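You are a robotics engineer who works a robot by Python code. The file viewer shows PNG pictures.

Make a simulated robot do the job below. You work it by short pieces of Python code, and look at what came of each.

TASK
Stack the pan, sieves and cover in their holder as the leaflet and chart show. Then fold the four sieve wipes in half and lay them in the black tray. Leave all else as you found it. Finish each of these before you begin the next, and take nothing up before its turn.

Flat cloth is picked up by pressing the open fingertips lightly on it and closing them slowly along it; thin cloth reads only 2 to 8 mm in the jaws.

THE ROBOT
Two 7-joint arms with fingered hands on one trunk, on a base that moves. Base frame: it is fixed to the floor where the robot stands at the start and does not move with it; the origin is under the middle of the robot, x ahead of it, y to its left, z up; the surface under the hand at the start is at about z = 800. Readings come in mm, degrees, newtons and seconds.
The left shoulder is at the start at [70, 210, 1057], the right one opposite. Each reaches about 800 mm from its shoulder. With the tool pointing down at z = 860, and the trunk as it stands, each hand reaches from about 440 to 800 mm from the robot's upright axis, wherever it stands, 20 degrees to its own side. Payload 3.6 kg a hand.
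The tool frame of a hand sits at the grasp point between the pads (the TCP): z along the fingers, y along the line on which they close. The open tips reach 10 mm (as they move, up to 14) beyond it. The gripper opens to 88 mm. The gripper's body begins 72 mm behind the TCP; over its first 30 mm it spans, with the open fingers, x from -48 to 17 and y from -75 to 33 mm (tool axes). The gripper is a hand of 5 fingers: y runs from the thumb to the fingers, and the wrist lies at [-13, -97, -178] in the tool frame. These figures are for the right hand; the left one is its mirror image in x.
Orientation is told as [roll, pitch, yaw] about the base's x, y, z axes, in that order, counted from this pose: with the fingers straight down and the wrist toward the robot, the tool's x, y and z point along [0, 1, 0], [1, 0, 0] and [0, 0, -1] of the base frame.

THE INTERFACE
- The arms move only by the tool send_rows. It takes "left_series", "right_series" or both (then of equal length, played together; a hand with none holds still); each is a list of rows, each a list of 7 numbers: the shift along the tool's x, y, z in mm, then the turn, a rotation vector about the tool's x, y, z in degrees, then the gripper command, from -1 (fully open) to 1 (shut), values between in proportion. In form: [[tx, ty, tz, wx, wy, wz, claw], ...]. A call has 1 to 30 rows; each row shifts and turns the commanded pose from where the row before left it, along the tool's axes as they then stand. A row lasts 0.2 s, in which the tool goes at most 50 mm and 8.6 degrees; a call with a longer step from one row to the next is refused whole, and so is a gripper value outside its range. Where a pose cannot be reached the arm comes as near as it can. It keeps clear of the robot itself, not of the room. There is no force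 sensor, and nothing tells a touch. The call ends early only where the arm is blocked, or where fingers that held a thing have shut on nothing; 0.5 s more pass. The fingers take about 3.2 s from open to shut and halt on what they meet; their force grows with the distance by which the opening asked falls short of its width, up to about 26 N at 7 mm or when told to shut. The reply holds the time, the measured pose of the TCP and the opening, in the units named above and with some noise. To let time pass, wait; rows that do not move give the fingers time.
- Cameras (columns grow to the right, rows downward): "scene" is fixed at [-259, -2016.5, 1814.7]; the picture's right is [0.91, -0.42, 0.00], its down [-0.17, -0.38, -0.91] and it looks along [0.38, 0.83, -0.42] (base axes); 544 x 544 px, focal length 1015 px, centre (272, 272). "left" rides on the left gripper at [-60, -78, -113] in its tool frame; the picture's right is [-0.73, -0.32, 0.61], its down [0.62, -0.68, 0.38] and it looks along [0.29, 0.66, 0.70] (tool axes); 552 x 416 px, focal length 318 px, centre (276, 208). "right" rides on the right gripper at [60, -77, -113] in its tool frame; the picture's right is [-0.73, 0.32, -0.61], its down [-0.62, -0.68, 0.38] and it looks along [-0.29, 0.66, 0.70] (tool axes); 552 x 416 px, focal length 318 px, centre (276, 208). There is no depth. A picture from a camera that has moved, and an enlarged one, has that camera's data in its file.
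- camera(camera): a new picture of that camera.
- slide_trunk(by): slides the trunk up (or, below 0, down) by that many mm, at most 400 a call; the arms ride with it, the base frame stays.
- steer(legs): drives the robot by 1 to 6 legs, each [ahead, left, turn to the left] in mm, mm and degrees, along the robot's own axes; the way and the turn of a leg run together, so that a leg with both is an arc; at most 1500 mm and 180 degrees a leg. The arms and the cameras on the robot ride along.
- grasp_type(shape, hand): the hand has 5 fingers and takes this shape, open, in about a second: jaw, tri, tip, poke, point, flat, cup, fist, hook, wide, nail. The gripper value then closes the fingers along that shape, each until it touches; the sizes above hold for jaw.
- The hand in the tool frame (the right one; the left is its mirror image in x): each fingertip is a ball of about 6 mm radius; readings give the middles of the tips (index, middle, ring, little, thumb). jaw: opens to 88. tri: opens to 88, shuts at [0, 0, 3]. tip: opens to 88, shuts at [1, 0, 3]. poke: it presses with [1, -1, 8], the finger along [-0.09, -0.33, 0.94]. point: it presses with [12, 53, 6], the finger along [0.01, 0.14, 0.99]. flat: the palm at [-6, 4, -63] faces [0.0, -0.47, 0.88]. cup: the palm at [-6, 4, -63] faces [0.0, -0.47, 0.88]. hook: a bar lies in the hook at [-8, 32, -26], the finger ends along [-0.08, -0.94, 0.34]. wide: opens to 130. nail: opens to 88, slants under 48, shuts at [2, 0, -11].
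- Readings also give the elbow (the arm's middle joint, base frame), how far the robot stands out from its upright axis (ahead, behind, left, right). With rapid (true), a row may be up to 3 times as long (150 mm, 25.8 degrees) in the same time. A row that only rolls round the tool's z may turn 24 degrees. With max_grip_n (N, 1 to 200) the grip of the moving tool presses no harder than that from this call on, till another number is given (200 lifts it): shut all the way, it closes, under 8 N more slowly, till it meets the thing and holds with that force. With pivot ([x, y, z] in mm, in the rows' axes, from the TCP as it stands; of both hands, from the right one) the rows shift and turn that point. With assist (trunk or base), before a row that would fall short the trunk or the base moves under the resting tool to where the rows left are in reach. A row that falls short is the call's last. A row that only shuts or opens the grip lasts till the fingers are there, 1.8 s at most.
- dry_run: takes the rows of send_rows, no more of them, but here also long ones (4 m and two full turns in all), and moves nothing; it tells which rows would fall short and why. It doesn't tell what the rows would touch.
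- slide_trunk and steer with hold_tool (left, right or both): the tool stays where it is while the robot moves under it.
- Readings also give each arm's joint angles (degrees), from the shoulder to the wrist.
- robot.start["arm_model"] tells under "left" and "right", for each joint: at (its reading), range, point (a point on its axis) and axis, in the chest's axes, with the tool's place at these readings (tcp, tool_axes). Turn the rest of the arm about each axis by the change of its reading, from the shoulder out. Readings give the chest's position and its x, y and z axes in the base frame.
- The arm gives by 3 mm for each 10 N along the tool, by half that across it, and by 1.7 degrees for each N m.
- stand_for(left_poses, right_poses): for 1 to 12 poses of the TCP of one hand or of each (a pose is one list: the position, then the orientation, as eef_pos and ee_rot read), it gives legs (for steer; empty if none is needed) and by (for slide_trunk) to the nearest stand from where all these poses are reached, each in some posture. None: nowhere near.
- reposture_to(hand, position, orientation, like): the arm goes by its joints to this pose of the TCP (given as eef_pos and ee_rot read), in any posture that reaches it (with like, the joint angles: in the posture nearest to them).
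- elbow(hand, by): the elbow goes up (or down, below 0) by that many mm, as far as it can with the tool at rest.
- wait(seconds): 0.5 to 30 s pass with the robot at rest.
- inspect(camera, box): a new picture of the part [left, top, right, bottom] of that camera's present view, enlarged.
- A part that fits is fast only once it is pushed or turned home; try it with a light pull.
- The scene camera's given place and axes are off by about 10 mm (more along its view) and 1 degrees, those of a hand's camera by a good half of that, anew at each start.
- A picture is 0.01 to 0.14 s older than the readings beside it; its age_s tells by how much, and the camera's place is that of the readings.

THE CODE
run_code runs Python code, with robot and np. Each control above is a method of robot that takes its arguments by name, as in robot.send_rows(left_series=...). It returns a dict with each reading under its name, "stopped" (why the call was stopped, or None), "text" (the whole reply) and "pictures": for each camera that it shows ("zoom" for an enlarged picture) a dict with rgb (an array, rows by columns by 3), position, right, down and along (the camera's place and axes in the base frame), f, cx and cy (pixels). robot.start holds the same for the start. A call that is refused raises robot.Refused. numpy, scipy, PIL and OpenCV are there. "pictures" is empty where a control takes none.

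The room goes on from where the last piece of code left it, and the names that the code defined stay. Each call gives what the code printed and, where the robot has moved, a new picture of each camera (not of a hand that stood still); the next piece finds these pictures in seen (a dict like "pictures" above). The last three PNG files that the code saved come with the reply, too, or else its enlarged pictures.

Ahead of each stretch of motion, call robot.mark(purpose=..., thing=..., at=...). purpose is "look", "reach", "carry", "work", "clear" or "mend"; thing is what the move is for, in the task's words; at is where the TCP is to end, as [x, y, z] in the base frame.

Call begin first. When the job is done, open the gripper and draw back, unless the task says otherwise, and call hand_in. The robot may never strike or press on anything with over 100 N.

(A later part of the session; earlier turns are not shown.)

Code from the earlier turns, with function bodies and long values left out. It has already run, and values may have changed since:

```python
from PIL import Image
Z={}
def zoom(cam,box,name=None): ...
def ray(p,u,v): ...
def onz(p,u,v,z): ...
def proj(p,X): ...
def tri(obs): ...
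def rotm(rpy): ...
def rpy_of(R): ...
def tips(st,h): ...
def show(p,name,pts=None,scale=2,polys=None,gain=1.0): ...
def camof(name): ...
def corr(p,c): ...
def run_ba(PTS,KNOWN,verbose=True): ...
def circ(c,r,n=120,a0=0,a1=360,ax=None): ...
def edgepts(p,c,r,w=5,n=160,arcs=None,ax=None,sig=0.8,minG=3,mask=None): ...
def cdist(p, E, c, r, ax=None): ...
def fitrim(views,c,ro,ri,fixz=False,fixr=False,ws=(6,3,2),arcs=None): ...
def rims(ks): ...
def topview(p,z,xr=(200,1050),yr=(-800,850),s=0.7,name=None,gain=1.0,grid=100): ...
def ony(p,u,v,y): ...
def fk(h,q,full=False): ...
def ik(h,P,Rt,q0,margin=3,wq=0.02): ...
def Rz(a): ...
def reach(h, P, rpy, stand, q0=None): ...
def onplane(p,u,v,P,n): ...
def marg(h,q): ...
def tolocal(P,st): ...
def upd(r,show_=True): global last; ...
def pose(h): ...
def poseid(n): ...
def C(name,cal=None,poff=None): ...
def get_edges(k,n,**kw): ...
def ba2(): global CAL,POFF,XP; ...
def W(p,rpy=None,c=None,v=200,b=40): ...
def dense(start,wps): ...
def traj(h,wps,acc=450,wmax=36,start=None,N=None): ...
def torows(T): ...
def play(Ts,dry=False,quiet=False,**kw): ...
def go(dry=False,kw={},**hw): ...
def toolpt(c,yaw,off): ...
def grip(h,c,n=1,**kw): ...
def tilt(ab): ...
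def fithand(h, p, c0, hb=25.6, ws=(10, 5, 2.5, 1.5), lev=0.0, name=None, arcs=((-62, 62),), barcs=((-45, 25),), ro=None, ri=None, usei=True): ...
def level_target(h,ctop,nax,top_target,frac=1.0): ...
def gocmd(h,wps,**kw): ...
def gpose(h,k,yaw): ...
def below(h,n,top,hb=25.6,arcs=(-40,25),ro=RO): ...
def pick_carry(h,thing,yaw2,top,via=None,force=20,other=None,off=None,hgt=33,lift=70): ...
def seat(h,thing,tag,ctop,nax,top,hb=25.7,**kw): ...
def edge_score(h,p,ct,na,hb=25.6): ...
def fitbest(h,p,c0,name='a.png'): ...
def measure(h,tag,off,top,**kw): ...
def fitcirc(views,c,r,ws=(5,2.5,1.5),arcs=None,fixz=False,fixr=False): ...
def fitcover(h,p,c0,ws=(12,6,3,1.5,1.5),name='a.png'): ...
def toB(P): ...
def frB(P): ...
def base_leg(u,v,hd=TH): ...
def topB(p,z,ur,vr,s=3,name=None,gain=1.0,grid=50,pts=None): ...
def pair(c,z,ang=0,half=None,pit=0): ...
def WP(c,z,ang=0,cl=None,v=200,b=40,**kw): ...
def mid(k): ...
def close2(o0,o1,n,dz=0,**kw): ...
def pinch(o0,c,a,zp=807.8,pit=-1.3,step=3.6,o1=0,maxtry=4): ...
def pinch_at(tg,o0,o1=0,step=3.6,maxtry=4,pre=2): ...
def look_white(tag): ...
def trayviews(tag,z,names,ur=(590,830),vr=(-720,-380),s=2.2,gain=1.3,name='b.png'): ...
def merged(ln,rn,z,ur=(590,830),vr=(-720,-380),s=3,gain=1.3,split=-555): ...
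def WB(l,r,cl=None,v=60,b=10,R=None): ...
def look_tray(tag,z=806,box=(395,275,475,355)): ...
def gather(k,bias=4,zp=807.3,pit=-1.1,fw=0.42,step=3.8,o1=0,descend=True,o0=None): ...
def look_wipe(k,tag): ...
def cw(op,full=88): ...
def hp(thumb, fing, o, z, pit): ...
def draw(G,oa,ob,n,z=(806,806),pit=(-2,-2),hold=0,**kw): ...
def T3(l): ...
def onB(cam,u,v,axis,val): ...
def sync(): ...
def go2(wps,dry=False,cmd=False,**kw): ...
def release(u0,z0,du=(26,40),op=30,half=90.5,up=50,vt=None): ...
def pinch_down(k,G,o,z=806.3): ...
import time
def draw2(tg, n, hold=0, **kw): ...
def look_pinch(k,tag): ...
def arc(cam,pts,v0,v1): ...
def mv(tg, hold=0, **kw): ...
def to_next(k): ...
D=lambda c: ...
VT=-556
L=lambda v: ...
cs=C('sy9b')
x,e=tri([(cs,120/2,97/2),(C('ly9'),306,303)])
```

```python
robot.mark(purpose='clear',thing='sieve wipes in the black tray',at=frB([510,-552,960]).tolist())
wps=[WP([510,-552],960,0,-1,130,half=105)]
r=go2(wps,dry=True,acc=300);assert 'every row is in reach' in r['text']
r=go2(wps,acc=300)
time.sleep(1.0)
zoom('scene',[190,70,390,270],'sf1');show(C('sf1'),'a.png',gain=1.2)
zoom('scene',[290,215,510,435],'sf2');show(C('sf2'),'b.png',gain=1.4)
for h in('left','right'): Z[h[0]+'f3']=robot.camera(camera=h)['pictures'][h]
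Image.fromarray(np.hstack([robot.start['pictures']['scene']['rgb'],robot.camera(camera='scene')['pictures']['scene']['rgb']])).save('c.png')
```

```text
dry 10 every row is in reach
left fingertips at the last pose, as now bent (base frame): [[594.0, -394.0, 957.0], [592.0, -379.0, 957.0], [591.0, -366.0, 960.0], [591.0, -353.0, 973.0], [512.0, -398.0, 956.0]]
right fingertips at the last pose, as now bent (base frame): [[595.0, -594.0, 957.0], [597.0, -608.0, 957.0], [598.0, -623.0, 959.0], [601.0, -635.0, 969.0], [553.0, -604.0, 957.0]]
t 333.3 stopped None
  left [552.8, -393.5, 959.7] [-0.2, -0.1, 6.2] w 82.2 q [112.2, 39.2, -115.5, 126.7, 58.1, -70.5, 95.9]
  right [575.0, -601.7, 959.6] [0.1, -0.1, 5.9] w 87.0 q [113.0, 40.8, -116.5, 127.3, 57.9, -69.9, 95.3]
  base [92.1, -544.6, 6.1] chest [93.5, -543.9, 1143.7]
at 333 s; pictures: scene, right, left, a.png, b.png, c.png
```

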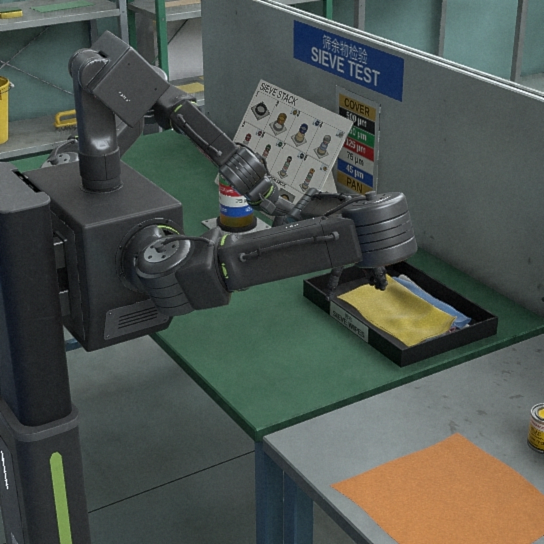

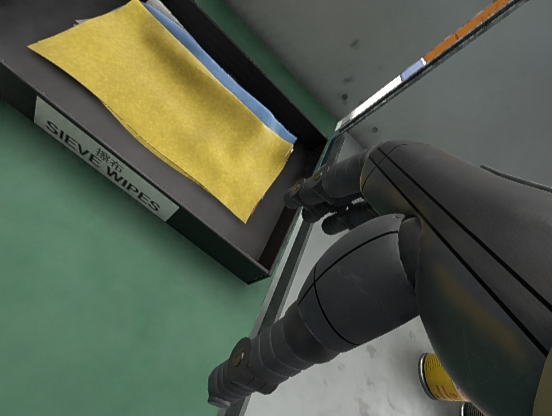

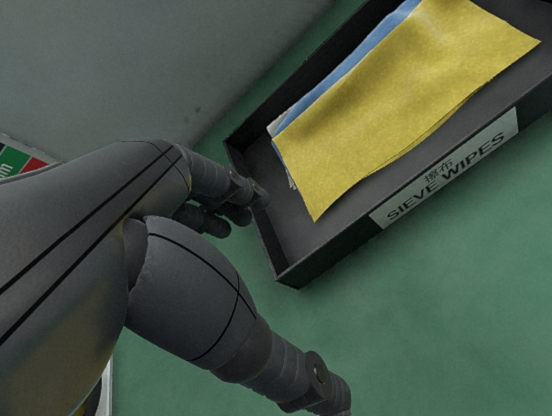

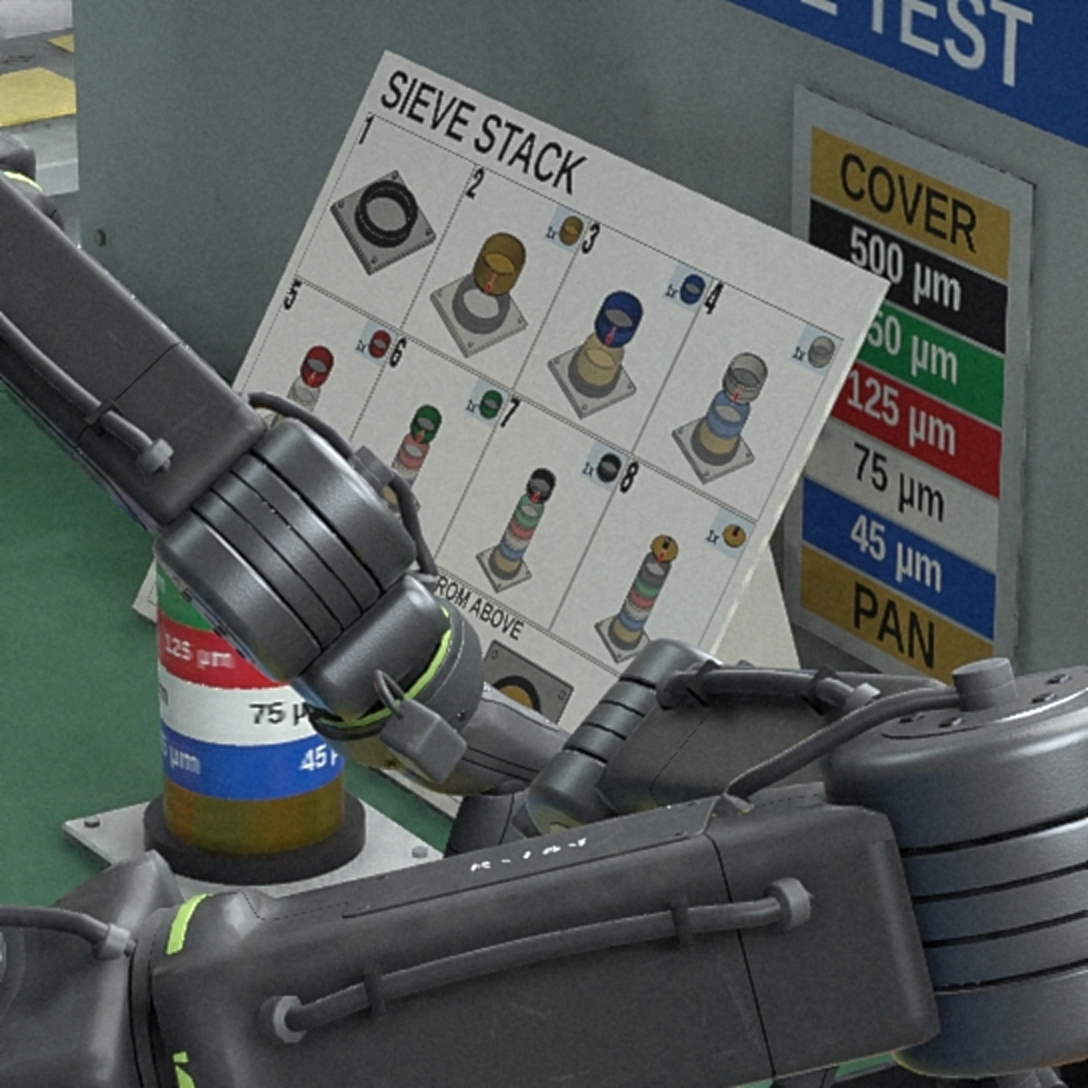

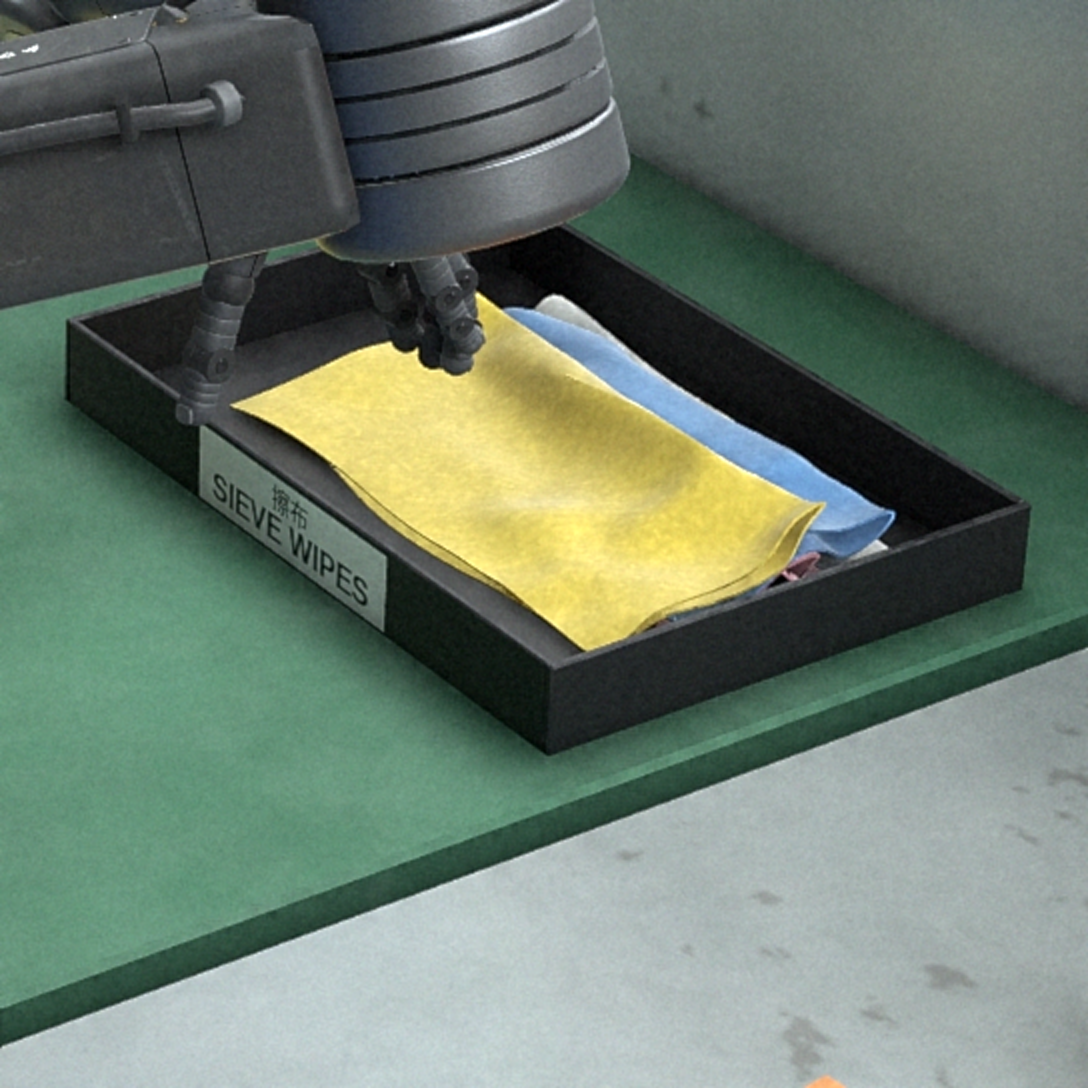

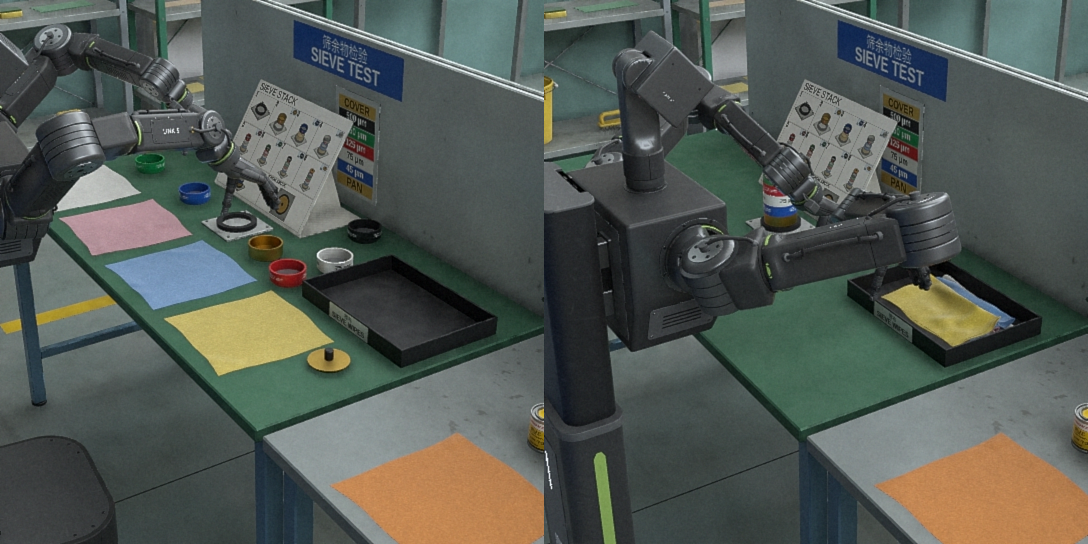

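Request:
hand_in()

```text
Handed in.
```

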